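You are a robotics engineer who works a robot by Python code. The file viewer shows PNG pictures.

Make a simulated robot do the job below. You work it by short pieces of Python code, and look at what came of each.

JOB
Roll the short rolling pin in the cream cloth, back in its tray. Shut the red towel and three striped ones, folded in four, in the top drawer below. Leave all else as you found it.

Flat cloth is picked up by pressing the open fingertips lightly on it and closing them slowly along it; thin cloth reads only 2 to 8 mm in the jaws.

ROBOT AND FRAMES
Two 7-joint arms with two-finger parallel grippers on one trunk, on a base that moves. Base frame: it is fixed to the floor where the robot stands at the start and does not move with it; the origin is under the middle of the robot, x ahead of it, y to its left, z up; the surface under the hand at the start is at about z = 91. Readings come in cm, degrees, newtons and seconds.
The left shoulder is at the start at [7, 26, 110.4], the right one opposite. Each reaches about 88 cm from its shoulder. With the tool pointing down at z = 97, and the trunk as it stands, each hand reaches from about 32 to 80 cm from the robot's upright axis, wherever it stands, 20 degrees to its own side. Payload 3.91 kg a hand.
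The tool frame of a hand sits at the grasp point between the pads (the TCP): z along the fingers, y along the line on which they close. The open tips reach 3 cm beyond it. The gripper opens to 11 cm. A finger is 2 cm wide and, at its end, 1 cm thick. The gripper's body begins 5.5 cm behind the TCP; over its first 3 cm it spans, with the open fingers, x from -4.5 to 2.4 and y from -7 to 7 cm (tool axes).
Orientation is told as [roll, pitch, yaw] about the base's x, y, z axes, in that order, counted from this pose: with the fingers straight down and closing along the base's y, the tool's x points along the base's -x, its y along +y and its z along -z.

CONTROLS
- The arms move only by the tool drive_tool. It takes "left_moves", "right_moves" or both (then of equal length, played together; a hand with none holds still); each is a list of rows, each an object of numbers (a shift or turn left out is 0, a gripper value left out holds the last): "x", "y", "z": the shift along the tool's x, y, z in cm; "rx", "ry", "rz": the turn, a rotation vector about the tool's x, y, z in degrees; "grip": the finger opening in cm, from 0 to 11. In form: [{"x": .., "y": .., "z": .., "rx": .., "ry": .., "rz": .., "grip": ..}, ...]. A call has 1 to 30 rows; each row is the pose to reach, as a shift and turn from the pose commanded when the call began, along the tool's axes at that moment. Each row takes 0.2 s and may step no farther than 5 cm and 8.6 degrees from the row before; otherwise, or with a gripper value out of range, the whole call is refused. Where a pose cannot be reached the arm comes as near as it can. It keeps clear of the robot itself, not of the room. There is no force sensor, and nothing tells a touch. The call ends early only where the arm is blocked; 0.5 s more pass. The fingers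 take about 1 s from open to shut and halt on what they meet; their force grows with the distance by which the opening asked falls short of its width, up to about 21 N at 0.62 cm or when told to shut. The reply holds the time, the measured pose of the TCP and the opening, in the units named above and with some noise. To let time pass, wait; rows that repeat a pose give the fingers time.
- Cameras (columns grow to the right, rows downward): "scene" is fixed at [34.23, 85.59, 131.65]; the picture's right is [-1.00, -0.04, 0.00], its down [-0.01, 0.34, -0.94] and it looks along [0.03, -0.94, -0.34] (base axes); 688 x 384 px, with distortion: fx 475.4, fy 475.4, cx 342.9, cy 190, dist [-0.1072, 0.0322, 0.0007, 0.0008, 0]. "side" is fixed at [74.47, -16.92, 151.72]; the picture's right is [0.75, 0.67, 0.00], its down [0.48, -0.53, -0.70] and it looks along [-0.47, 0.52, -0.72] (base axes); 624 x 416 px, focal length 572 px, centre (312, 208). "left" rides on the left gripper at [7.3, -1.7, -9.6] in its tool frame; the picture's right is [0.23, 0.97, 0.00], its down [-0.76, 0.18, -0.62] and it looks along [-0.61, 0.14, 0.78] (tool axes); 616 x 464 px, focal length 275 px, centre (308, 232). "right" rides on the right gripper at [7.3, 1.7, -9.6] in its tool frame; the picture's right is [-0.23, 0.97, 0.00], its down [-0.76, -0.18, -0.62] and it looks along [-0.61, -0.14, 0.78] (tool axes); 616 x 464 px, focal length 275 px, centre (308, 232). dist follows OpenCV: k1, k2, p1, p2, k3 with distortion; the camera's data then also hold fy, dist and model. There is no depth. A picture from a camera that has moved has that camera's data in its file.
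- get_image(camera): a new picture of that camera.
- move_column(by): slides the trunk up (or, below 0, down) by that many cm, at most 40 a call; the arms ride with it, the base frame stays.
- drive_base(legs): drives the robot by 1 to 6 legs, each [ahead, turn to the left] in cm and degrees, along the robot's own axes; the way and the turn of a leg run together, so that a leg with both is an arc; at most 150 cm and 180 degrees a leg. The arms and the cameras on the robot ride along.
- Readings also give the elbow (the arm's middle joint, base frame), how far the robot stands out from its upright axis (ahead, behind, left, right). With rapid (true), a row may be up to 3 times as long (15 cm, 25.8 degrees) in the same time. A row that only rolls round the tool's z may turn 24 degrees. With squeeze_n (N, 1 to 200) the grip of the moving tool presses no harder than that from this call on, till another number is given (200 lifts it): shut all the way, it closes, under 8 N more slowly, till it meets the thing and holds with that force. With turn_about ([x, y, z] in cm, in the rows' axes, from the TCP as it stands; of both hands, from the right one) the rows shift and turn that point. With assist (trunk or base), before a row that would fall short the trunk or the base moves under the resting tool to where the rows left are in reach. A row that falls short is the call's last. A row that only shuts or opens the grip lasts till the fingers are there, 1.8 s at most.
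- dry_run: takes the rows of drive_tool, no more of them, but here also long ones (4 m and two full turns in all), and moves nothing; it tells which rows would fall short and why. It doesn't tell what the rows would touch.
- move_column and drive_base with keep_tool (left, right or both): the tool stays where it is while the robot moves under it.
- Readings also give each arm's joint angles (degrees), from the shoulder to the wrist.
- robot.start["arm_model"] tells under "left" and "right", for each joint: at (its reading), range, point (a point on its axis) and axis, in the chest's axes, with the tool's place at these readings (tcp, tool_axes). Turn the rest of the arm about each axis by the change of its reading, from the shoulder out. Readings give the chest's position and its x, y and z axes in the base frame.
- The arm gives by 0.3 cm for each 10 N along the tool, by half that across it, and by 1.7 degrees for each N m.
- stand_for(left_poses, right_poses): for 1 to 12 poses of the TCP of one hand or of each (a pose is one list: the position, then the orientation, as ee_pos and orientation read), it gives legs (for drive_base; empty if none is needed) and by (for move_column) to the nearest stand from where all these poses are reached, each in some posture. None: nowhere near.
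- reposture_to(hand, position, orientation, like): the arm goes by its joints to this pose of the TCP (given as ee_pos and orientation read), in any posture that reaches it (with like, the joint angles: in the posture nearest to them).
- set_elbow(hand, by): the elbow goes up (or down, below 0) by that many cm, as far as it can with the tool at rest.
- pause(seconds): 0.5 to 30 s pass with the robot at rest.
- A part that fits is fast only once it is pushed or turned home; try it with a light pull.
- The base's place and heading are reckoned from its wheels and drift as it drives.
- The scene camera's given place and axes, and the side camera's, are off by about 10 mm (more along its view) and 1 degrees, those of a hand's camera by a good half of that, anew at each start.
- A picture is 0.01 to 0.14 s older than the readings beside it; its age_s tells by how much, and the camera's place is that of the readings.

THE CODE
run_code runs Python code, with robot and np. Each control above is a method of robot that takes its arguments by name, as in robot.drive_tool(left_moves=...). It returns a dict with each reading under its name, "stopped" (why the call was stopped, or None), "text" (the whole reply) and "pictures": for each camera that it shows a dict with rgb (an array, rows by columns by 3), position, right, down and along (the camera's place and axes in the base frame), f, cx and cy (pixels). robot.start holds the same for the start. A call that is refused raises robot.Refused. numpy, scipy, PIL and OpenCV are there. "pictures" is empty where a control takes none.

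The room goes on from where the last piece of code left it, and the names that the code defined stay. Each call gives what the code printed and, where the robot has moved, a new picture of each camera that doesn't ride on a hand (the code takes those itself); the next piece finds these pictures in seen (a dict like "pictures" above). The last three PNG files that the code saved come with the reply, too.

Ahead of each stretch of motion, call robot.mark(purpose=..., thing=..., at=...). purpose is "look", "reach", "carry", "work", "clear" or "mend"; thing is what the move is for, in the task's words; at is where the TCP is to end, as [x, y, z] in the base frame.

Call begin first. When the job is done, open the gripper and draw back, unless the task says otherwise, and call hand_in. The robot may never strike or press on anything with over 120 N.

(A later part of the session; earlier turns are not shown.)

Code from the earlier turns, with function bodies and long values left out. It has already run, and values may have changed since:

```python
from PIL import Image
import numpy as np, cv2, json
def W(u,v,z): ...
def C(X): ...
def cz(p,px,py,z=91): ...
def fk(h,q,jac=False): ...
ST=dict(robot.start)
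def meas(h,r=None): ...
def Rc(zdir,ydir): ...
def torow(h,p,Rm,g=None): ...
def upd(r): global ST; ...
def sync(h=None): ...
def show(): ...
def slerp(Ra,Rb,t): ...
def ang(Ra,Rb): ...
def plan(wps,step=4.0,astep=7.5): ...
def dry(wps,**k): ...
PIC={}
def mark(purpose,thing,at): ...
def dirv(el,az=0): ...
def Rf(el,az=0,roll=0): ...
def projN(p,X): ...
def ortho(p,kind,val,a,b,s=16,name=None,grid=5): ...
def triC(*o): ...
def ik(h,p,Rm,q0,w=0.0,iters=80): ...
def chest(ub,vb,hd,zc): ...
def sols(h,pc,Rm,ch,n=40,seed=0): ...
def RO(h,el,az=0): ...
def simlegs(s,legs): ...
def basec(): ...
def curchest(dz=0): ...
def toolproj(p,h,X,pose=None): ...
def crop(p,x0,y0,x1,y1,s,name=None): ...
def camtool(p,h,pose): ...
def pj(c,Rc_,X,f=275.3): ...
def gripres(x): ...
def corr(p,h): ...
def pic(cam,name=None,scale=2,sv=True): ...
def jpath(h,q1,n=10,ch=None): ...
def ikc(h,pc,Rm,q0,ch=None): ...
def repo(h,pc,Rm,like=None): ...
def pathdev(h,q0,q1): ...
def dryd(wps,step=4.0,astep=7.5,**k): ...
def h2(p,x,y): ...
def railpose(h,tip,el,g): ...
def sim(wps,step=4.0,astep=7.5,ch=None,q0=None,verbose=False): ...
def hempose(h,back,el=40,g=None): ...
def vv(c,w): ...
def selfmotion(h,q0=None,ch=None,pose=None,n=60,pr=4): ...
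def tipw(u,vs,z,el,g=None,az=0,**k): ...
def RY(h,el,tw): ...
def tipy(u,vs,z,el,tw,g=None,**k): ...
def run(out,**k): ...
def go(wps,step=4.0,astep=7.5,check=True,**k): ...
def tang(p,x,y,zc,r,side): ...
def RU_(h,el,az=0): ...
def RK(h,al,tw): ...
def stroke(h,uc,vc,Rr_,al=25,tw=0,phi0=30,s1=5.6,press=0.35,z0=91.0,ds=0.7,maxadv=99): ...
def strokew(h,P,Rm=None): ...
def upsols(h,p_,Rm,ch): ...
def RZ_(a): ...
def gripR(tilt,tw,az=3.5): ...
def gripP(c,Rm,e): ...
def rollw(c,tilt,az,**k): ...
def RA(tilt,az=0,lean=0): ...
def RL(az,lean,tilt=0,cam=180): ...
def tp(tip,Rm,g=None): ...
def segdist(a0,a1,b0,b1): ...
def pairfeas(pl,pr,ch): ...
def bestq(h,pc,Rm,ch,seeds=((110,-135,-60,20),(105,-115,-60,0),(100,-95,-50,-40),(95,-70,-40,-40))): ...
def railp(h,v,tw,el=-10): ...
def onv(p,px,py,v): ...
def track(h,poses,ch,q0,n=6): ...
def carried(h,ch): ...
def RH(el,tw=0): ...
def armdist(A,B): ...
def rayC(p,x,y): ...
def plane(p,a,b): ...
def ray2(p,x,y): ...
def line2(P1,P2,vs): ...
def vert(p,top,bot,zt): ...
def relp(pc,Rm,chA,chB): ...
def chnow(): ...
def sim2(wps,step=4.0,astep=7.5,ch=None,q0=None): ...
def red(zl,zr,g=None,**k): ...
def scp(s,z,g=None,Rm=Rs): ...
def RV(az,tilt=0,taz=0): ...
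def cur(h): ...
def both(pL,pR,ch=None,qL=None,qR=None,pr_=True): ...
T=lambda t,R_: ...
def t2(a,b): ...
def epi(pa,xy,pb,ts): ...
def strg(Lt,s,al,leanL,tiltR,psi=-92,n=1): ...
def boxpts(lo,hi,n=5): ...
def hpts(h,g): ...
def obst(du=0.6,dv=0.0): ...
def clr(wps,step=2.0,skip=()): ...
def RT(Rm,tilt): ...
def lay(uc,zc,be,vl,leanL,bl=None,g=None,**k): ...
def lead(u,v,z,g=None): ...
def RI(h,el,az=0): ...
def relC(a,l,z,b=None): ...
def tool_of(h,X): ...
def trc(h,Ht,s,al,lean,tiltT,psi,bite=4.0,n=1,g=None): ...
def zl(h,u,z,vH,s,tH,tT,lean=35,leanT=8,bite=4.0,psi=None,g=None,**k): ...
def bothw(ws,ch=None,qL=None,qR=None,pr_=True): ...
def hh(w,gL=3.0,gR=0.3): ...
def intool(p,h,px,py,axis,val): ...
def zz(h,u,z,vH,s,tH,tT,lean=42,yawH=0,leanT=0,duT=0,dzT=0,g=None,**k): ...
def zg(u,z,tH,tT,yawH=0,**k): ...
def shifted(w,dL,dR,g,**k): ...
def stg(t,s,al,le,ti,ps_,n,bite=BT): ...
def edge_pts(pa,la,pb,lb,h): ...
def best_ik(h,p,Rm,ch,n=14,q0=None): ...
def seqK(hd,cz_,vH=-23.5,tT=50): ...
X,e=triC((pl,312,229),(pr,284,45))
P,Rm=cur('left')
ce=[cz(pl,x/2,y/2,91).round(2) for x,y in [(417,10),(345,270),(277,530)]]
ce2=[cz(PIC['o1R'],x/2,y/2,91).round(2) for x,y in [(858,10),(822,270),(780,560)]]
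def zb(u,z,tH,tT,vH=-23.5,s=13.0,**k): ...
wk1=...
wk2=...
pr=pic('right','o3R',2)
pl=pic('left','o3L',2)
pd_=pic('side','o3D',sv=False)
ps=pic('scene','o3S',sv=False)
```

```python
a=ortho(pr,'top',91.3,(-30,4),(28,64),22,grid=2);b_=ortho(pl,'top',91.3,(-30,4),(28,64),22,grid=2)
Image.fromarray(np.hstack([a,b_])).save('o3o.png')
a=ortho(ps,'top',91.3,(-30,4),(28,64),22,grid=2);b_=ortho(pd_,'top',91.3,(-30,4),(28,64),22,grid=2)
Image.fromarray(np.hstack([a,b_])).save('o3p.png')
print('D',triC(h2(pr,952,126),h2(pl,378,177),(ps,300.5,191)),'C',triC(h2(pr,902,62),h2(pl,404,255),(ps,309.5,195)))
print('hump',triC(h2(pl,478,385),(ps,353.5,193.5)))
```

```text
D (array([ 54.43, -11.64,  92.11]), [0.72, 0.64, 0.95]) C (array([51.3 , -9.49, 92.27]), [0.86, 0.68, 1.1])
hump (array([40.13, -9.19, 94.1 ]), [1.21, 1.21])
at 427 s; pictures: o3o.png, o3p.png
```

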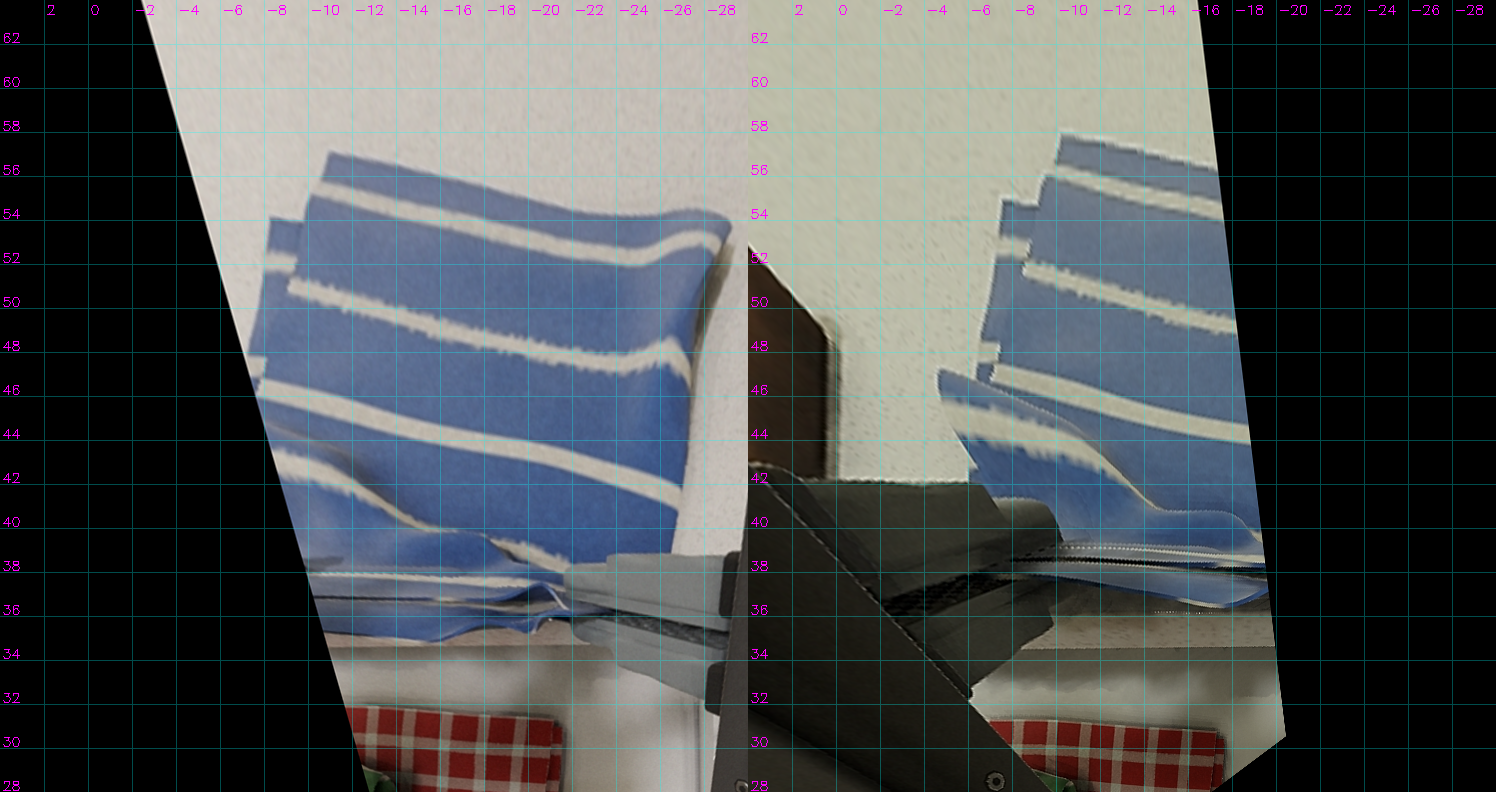

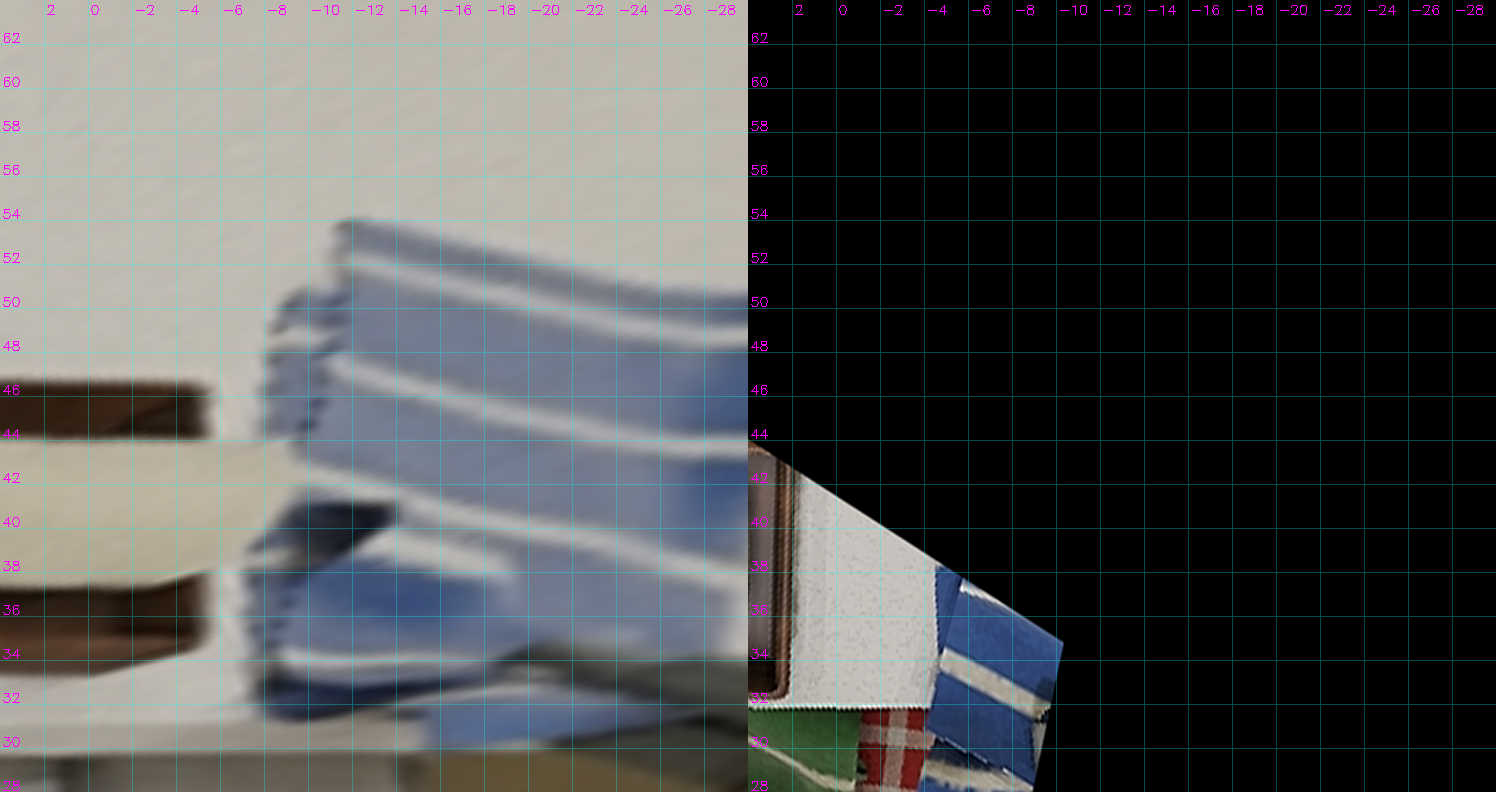

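```python
OB=obst(0.5,-1.2)
def jaw(which,u,v,z,g,t=50,**k):
    "left hand; inner tip edge of the lower (L) or upper (U) finger at (u,v,z)"
    n=np.array([np.cos(np.radians(t)),0,np.sin(np.radians(t))]);c=np.array([u,v,z])+(1 if which=='L' else -1)*g/2*n
    return dict({'left':tp(c,RT(RV(-90),t),g)},**k)
def tipU():
    P,Rm=cur('left');g=ST['left_gripper_width'];y=C(Rm[:,1]);y=y*np.sign(y[2]);return (P+3*C(Rm[:,2])+g/2*y).round(2),(P+3*C(Rm[:,2])-g/2*y).round(2)
w=[jaw('L',36.4,-10.6,93.1,1.2,n=3),jaw('L',34.8,-10.4,93.5,2.0,n=3),jaw('L',34.6,-9.6,87.2,7.0,n=6)]
sim2(w);clr(w,1.0);print([hh(dict(x,right=cur('right')),x['left'][2])[0] for x in w])
mark('mend','blue striped towel',w[-1]['left'][0])
go(w);show();print(tipU())
pr=pic('right','o4R',2);pl=pic('left','o4L',2);pd_=pic('side','o4D',sv=False);ps=pic('scene','o4S',sv=False)
Image.fromarray(np.hstack([crop(pd_,0,296,120,416,6),crop(ps,300,140,450,230,8)])).save('o4c.png')
```

```text
left n 12 err 0.0 margin 9 minz elb 128 w5 111 end [  75   -5 -138   86  -20  -60 -119] elb [ 18.   9. 128.]
right n 12 err 0.0 margin 12 minz elb 125 w5 109 end [  59   45 -118  108   18  -30 -160] elb [ 27. -63. 125.]
arm dist [15, 15, 15, 15, 15, 15, 15, 15, 15, 15, 16, 16]
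left clear {'counter': (np.float64(1.1), 0)} of 12
[np.float64(2.7), np.float64(2.9), np.float64(4.4)]
left C [34.47 -9.63 92.01] z [ 0.77 -0.   -0.64] y [-0.64  0.   -0.77] g 7.03 err [-0.09 -0.03  0.2 ] 0.1 q [72.7, -2.3, -134.2, 86.9, -18.4, -61.2, -125.6] elb [ 16.9   10.57 127.3 ]
right C [ 34.37 -25.22  95.06] z [ 0.43  0.67 -0.61] y [ 0.82 -0.    0.58] g 0.26 err [-0.25 -0.18  0.16] 0.2 q [59.0, 45.4, -118.2, 108.6, 17.8, -30.4, -159.4] elb [ 27.   -62.99 124.6 ]
t 430.2 base [-22.84, -17.54, 1.5] chest [-22.65, -17.61, 140.54] stopped None
(array([39.02, -9.64, 92.78]), array([34.51, -9.63, 87.39]))
at 430 s; pictures: scene, side, o4R.png, o4L.png, o4c.png
```

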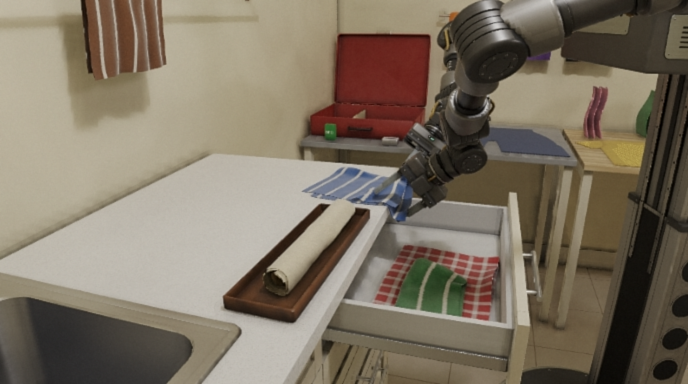

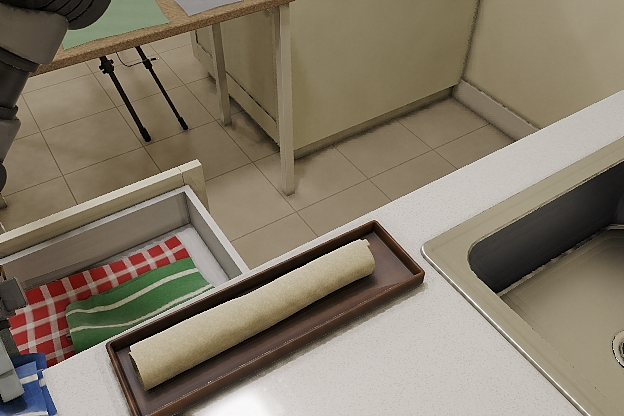

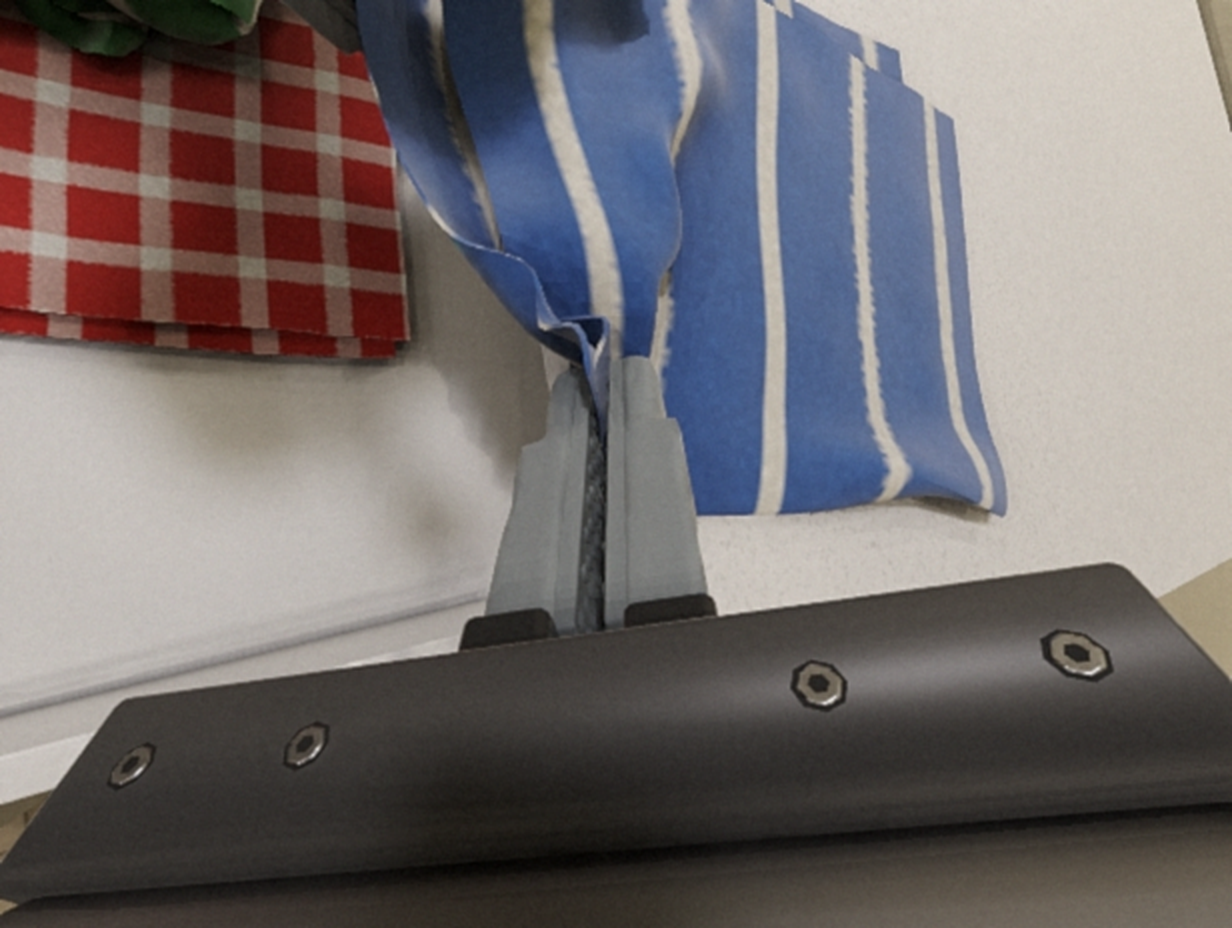

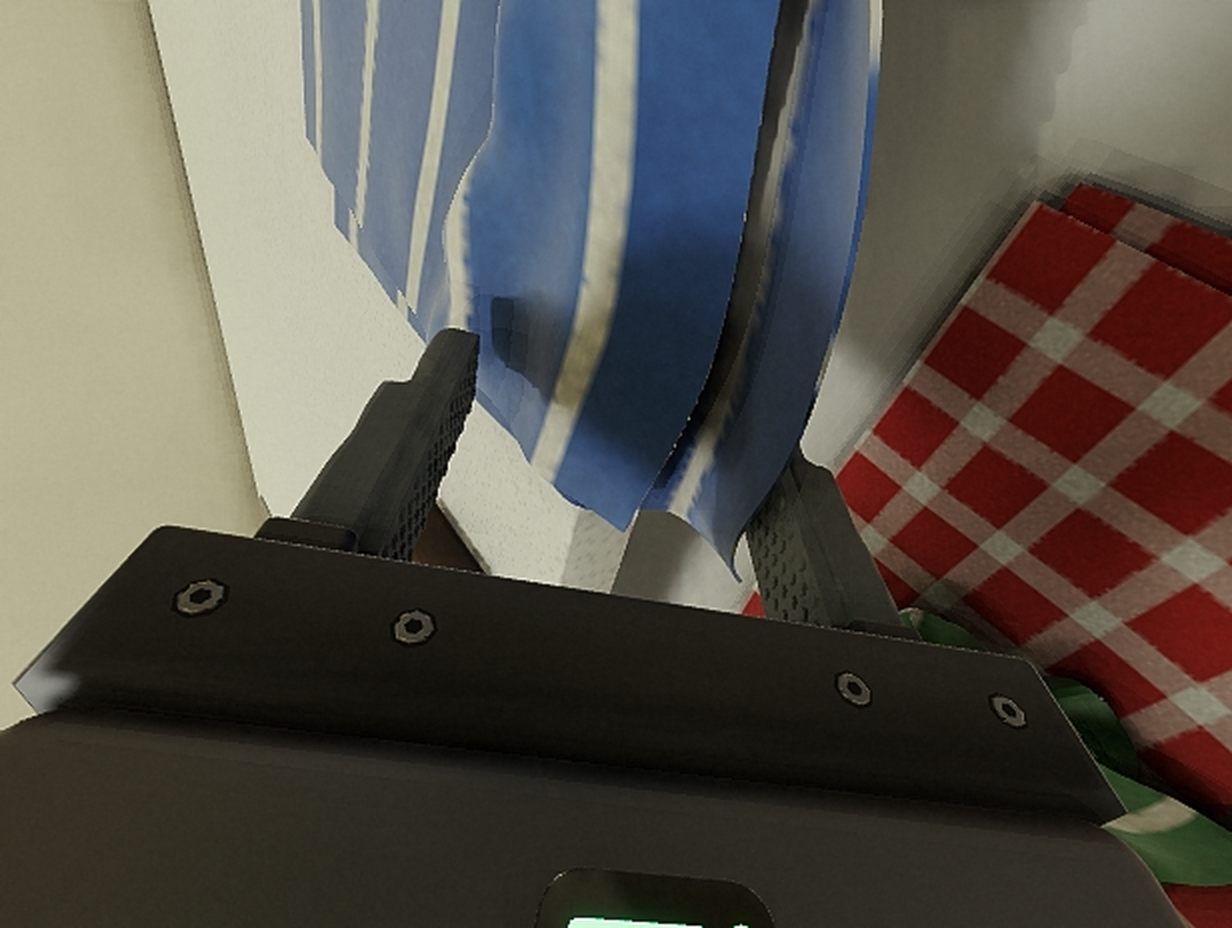

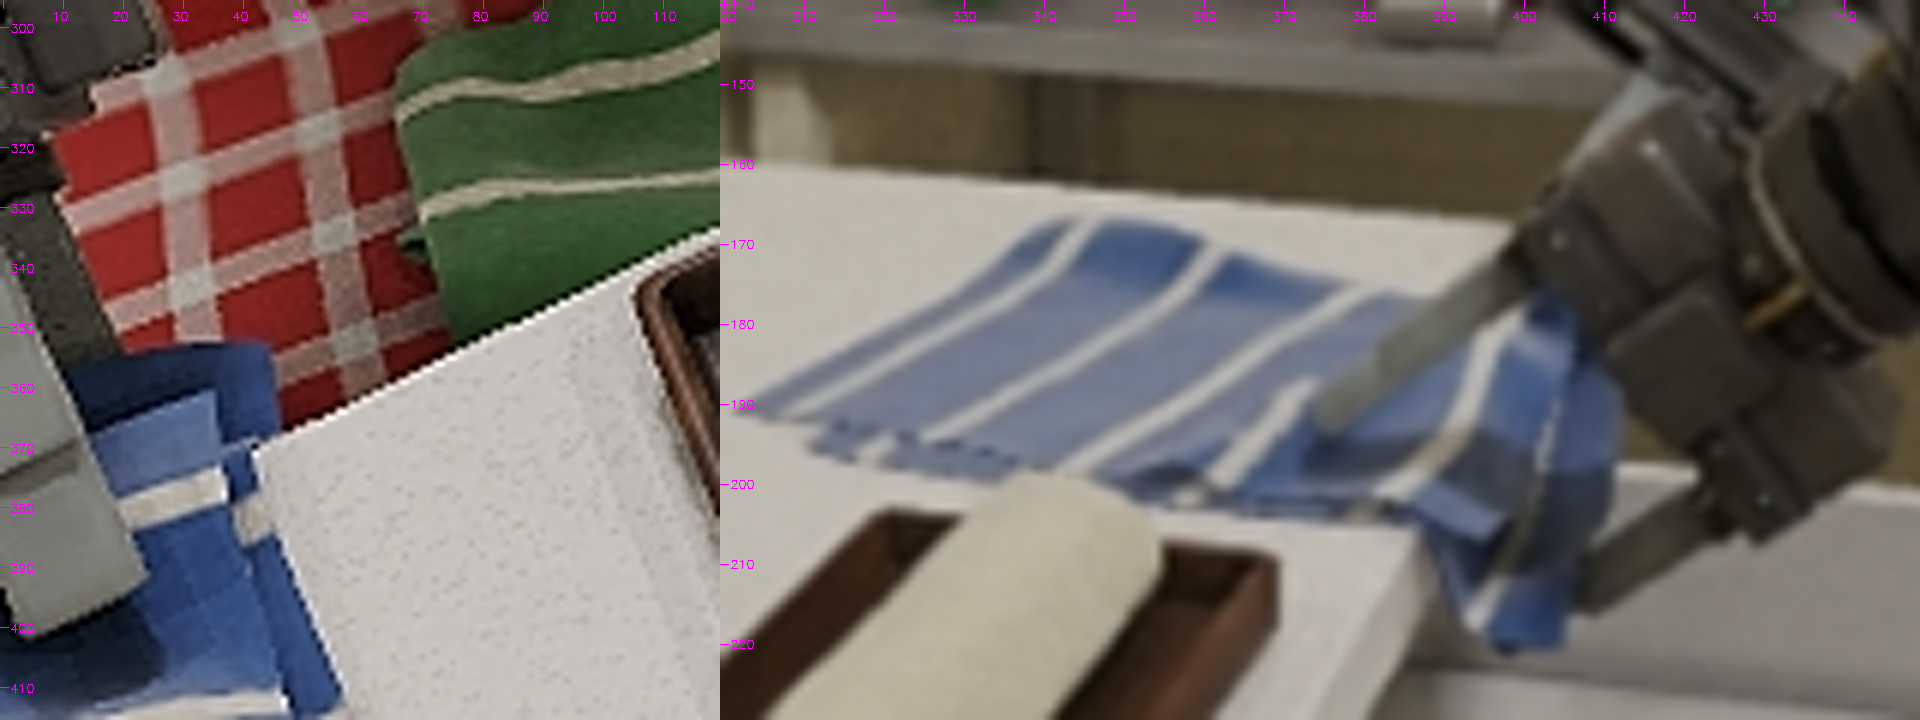

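```python
w=[jaw('U',39.5,-9.6,91.5,6.3,n=3),jaw('U',39.4,-9.6,90.88,6.3,n=3),jaw('U',36.55,-9.6,90.88,2.1,n=11)]
sim2(w)
mark('mend','blue striped towel',w[-1]['left'][0])
go(w);show();print(tipU())
pr=pic('right','o5R',2);pl=pic('left','o5L',2);pd_=pic('side','o5D',sv=False);ps=pic('scene','o5S',sv=False)
Image.fromarray(np.hstack([crop(pd_,0,296,120,416,6),crop(ps,300,140,450,230,8)])).save('o5c.png')
```

```text
left n 17 err 0.0 margin 11 minz elb 126 w5 109 end [  72   -2 -134   89  -19  -63 -125] elb [ 17.  11. 127.]
right n 17 err 0.0 margin 13 minz elb 125 w5 109 end [  59   45 -118  109   18  -30 -159] elb [ 27. -63. 125.]
arm dist [16, 16, 16, 16, 16, 16, 16, 16, 16, 16, 16, 16, 16, 16, 16, 16, 16]
left C [33.58 -9.73 92.38] z [ 0.77  0.   -0.63] y [-0.63 -0.   -0.77] g 2.04 err [ 0.   -0.13  0.38] 0.7 q [70.9, 0.4, -131.2, 89.3, -15.7, -64.2, -131.5] elb [ 16.16  12.12 126.1 ]
right C [ 34.33 -25.23  95.08] z [ 0.43  0.67 -0.61] y [ 0.82 -0.    0.58] g 0.26 err [-0.29 -0.19  0.18] 0.2 q [59.1, 45.4, -118.1, 108.8, 17.7, -30.5, -159.4] elb [ 27.   -62.99 124.6 ]
t 433.9 base [-22.84, -17.54, 1.5] chest [-22.7, -17.63, 140.44] stopped None
(array([36.55, -9.73, 91.27]), array([35.26, -9.73, 89.69]))
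at 434 s; pictures: scene, side, o5R.png, o5L.png, o5c.png
```

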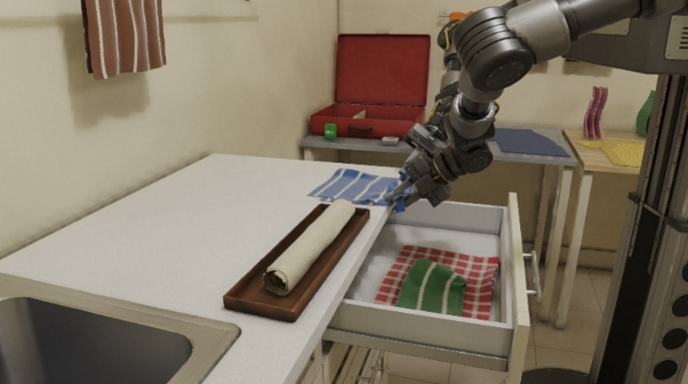

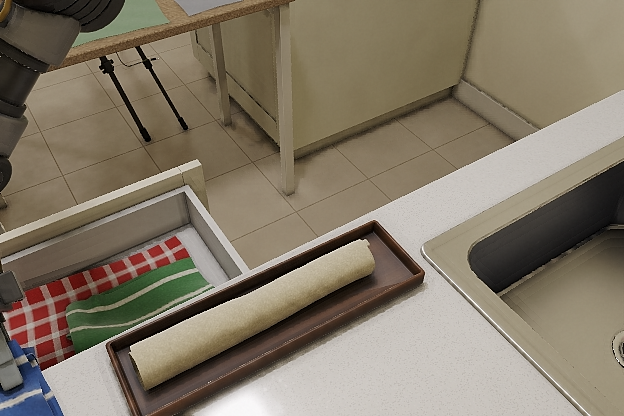

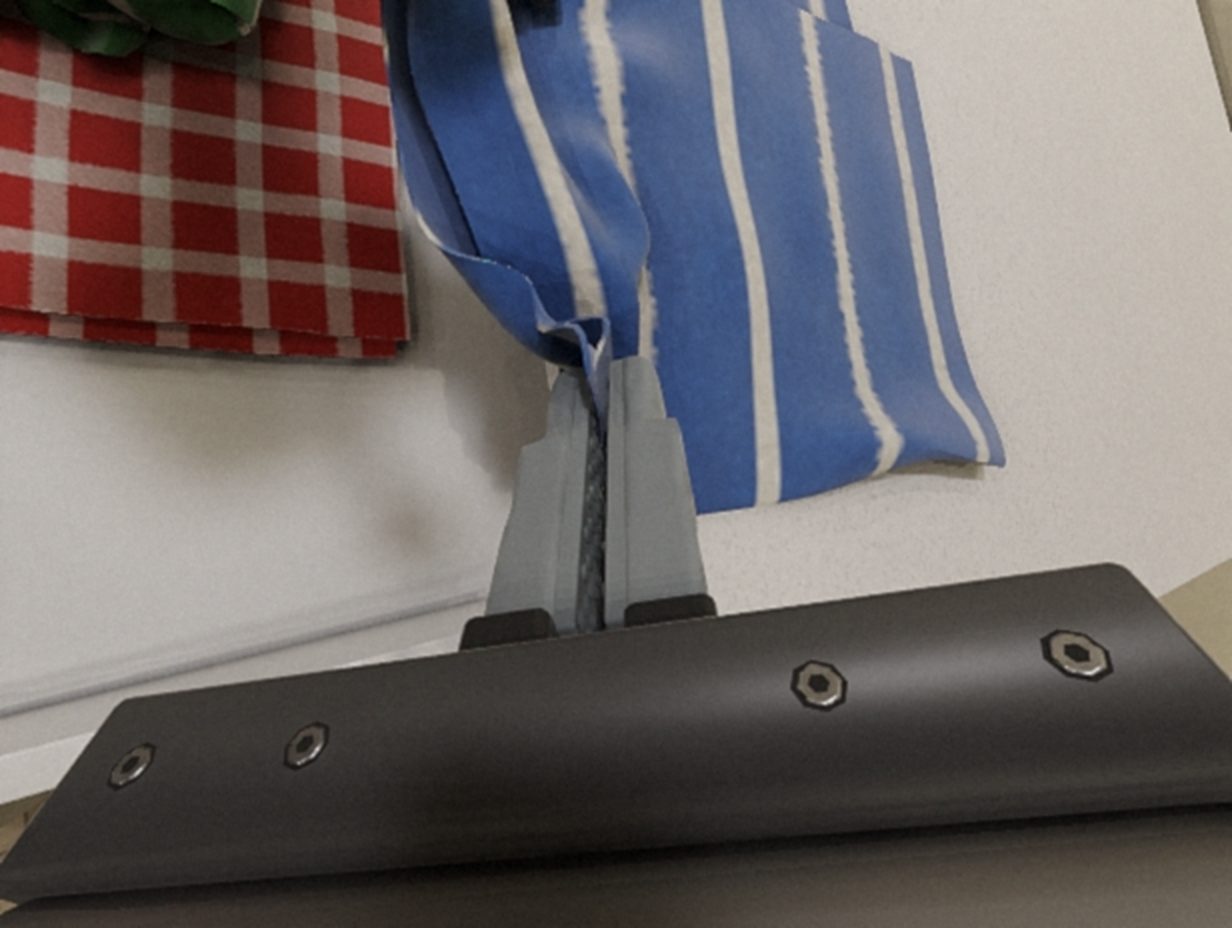

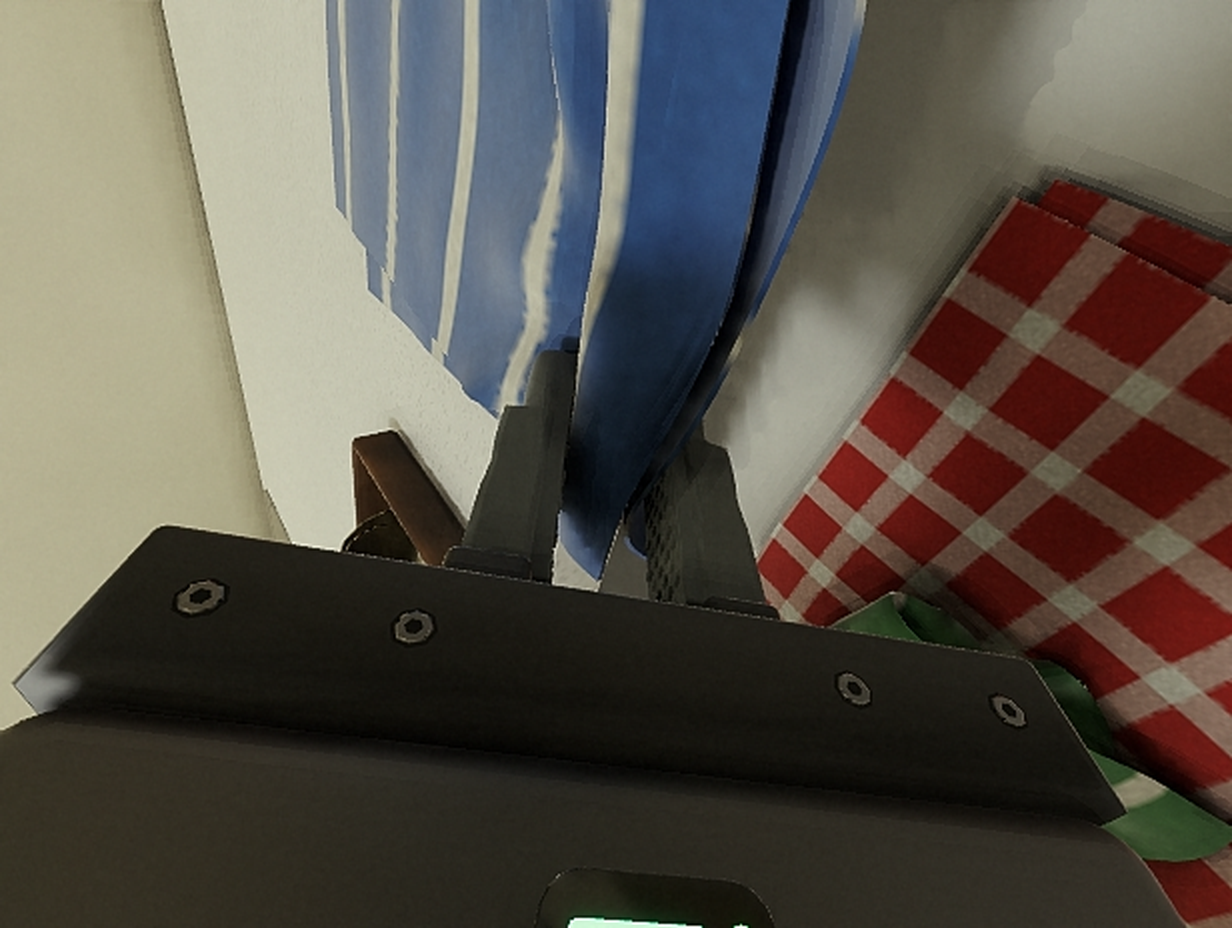

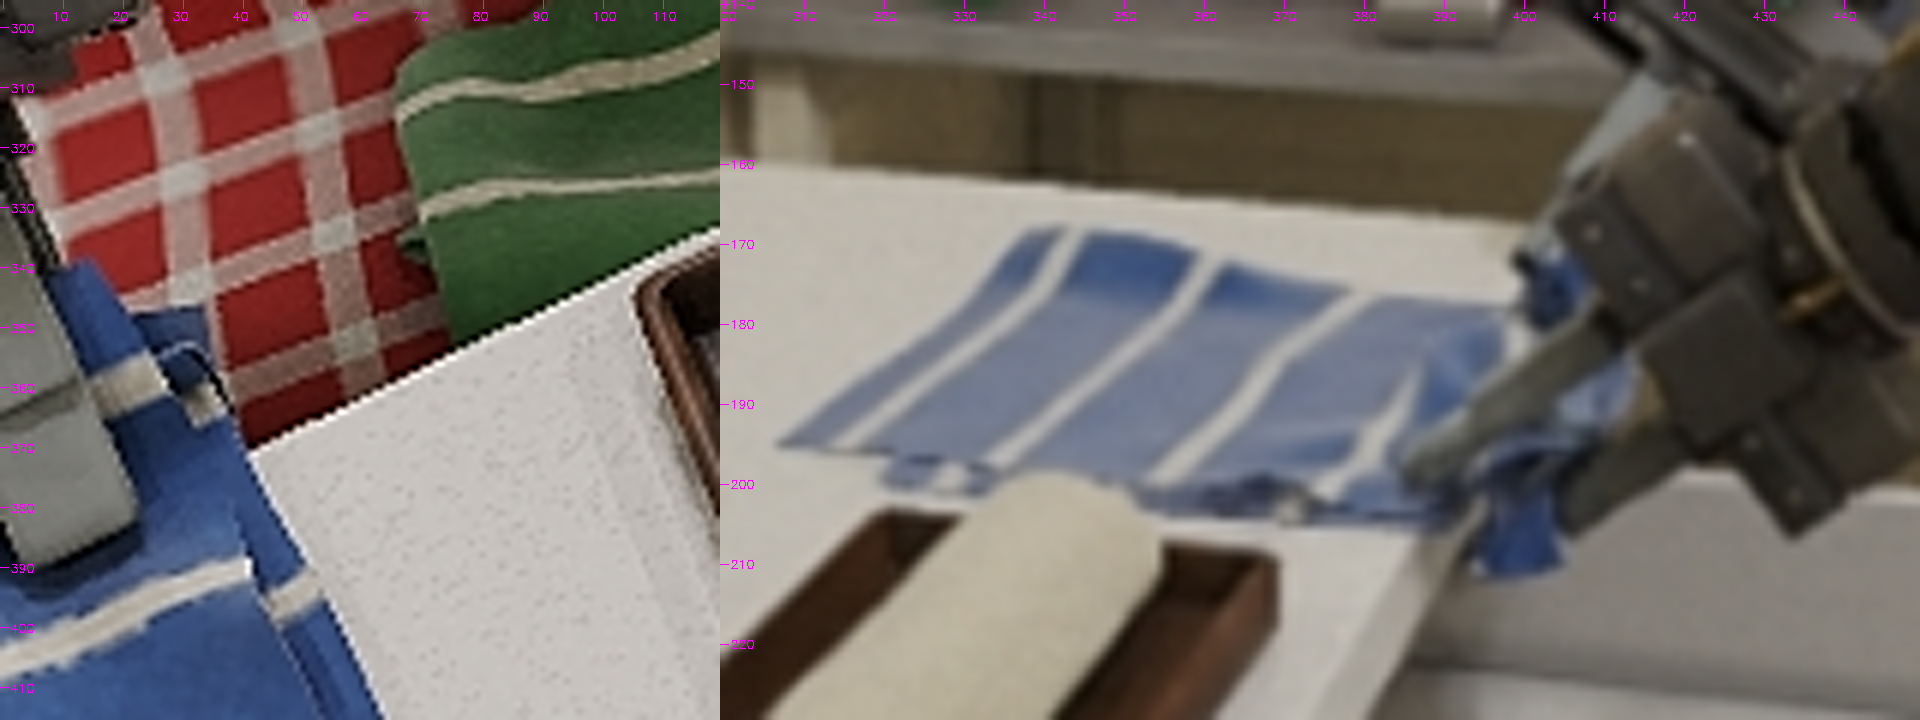

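```python
def gam(im,g=0.55): return (255*(im/255.)**g).astype(np.uint8)
Image.fromarray(gam(crop(pl,270,110,420,305,6))).save('o5d.png')
Image.fromarray(gam(crop(pr,170,0,310,190,6))).save('o5e.png')
Image.fromarray(np.hstack([gam(crop(pd_,0,330,60,400,13),.7),gam(crop(ps,370,175,420,220,20.23),.7)[:910]])).save('o5f.png')
```

```text
at 434 s; pictures: o5d.png, o5e.png, o5f.png
```

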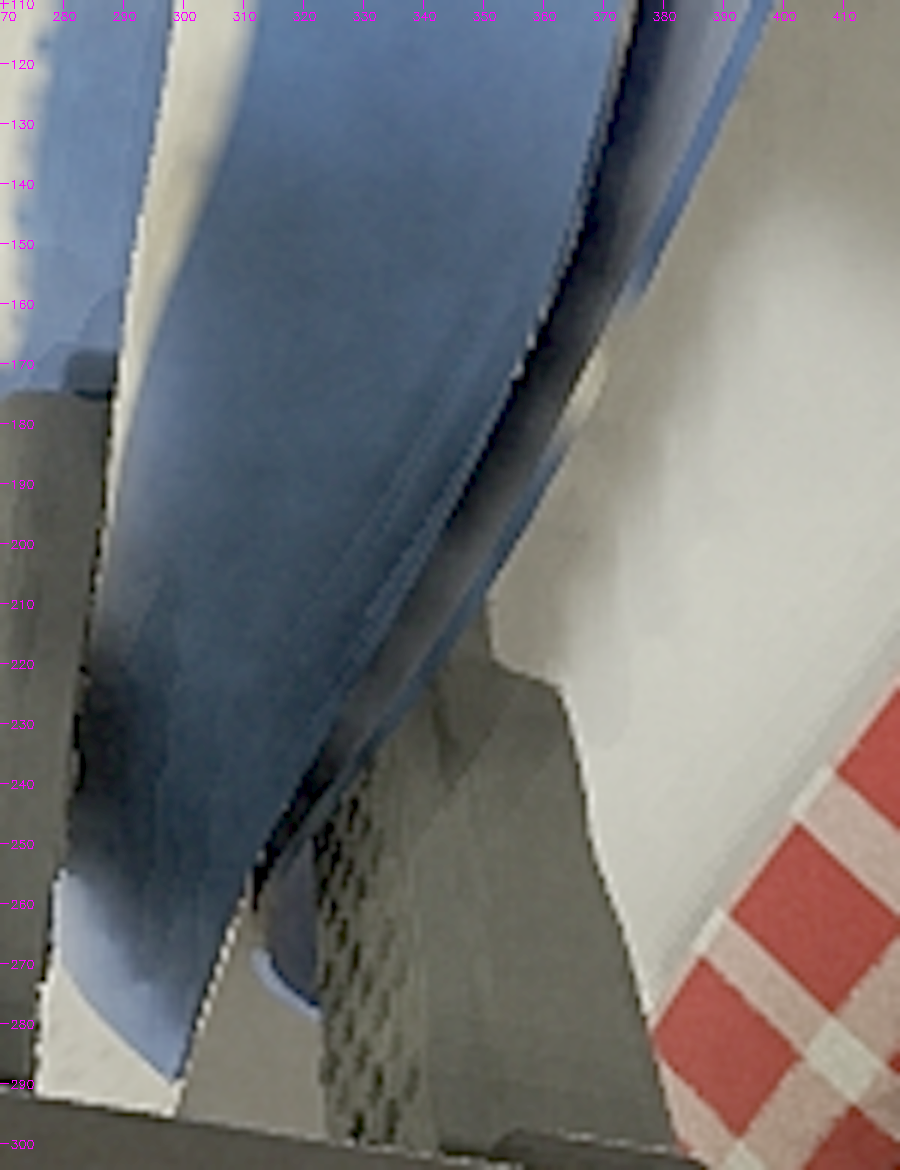

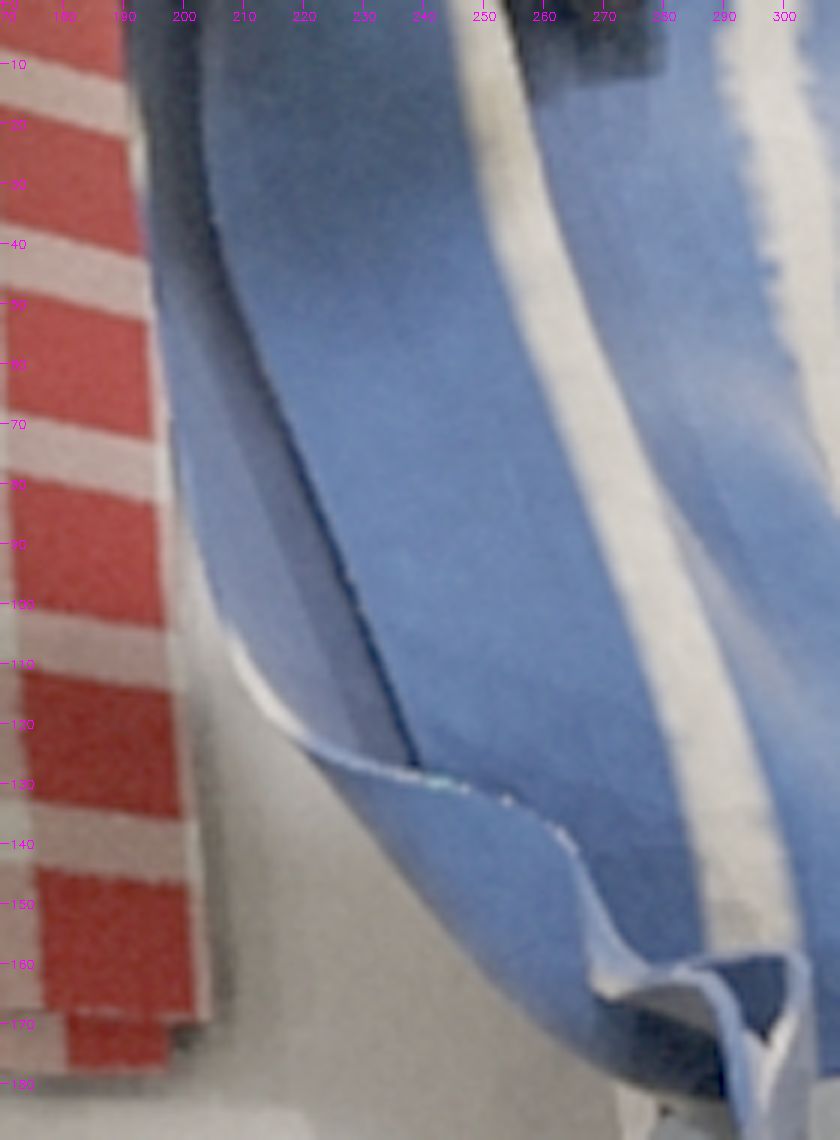

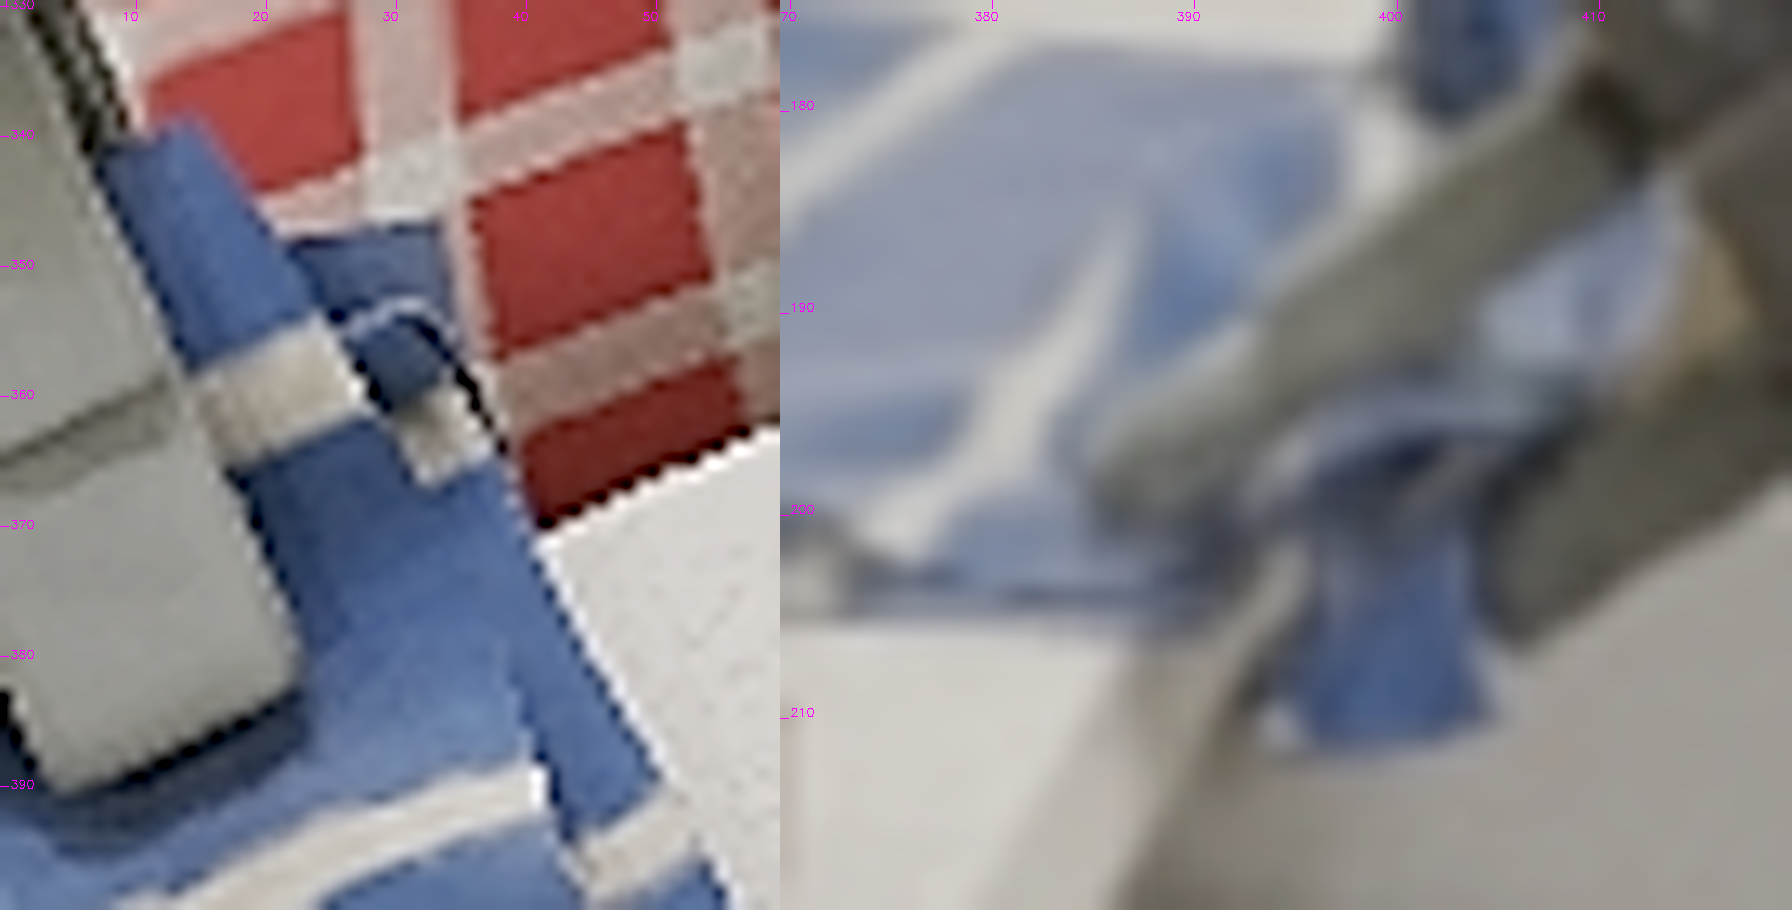

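```python
for nm,a,b_ in [('front spot',(368,174),(192,22)),('back spot',(357,167),(205,37))]:
    X,e=triC((pl,*a),(pr,*b_));print(nm,X.round(1),e,tool_of('left',X))
g=ST['left_gripper_width']
print('front edge on pad plane',[intool(pl,'left',*x,1,g/2-.15).tolist() for x in [(352,205),(341,221),(331,235),(322,247)]])
print('back edge',[[intool(pl,'left',*x,0,xx).tolist() for xx in(1,0,-1)] for x in [(330,220),(320,237),(311,253)]])
print('stripe',[intool(pl,'left',*x,1,-g/2+.15).tolist() for x in [(290,185)]])
print('back corner',triC((pl,299,290),(pd_,14.5,338.5)),'front corner',triC((pd_,33.5,346.5),(ps,405,210)))
```

```text
front spot [ 31.7 -13.7  92.2] [0.24, 0.24] [ 3.99  1.37 -1.33]
back spot [ 32.5 -13.6  91.5] [0.45, 0.45] [ 3.86  1.38 -0.32]
front edge on pad plane [[2.92, 0.87, -1.91], [1.87, 0.87, -1.42], [0.69, 0.87, -0.83], [-0.62, 0.87, -0.15]]
back edge [[[1.0, 0.77, -0.23], [0.0, 1.16, 1.23], [-1.0, 1.54, 2.69]], [[1.0, 0.3, -1.49], [0.0, 0.61, -0.23], [-1.0, 0.91, 1.04]], [[1.0, -0.06, -2.48], [0.0, 0.19, -1.37], [-1.0, 0.44, -0.26]]]
stripe [[-1.08, -0.87, 5.75]]
back corner (array([30.53, -7.25, 94.71]), [1.97, 1.97]) front corner (array([27.1 , -5.44, 91.31]), [0.82, 0.82])
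at 434 s; pictures: none, as the robot has not moved
```

```python
w=[jaw('U',36.8,-9.7,91.5,3.2,n=2),jaw('L',33.7,-9.7,87.0,6.3,n=6)]
sim2(w);clr(w[1:],1.0)
mark('mend','blue striped towel',w[-1]['left'][0])
go(w);show();print(tipU())
pr=pic('right','o6R',sv=False);pl=pic('left','o6L',2);pd_=pic('side','o6D',sv=False);ps=pic('scene','o6S',sv=False)
Image.fromarray(np.hstack([gam(crop(pd_,0,320,80,400,10),.7),gam(crop(ps,370,175,430,235,13.34),.7)[:800]])).save('o6c.png')
Image.fromarray(gam(crop(pr,130,0,320,190,5),.7)).save('o6e.png')
```

```text
left n 8 err 0.0 margin 15 minz elb 126 w5 110 end [  70    0 -132   88  -15  -63 -132] elb [ 16.  12. 126.]
right n 8 err 0.0 margin 13 minz elb 125 w5 109 end [  59   45 -118  109   18  -30 -159] elb [ 27. -63. 125.]
arm dist [16, 16, 16, 16, 16, 16, 16, 16]
left clear {'counter': (np.float64(0.0), 0)} of 6
left C [33.27 -9.79 91.52] z [ 0.77  0.   -0.64] y [-0.64 -0.   -0.77] g 6.33 err [-0.15 -0.09  0.18] 0.2 q [70.2, -0.1, -131.9, 88.4, -15.4, -63.9, -131.3] elb [ 16.05  11.78 125.7 ]
right C [ 34.36 -25.22  95.08] z [ 0.43  0.67 -0.61] y [ 0.82 -0.    0.58] g 0.26 err [-0.26 -0.18  0.18] 0.2 q [59.1, 45.5, -118.1, 108.8, 17.7, -30.5, -159.4] elb [ 27.   -62.99 124.6 ]
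t 435.8 base [-22.84, -17.54, 1.5] chest [-22.66, -17.63, 140.45] stopped None
(array([37.6 , -9.78, 92.03]), array([33.55, -9.78, 87.17]))
at 436 s; pictures: scene, side, o6L.png, o6c.png, o6e.png
```

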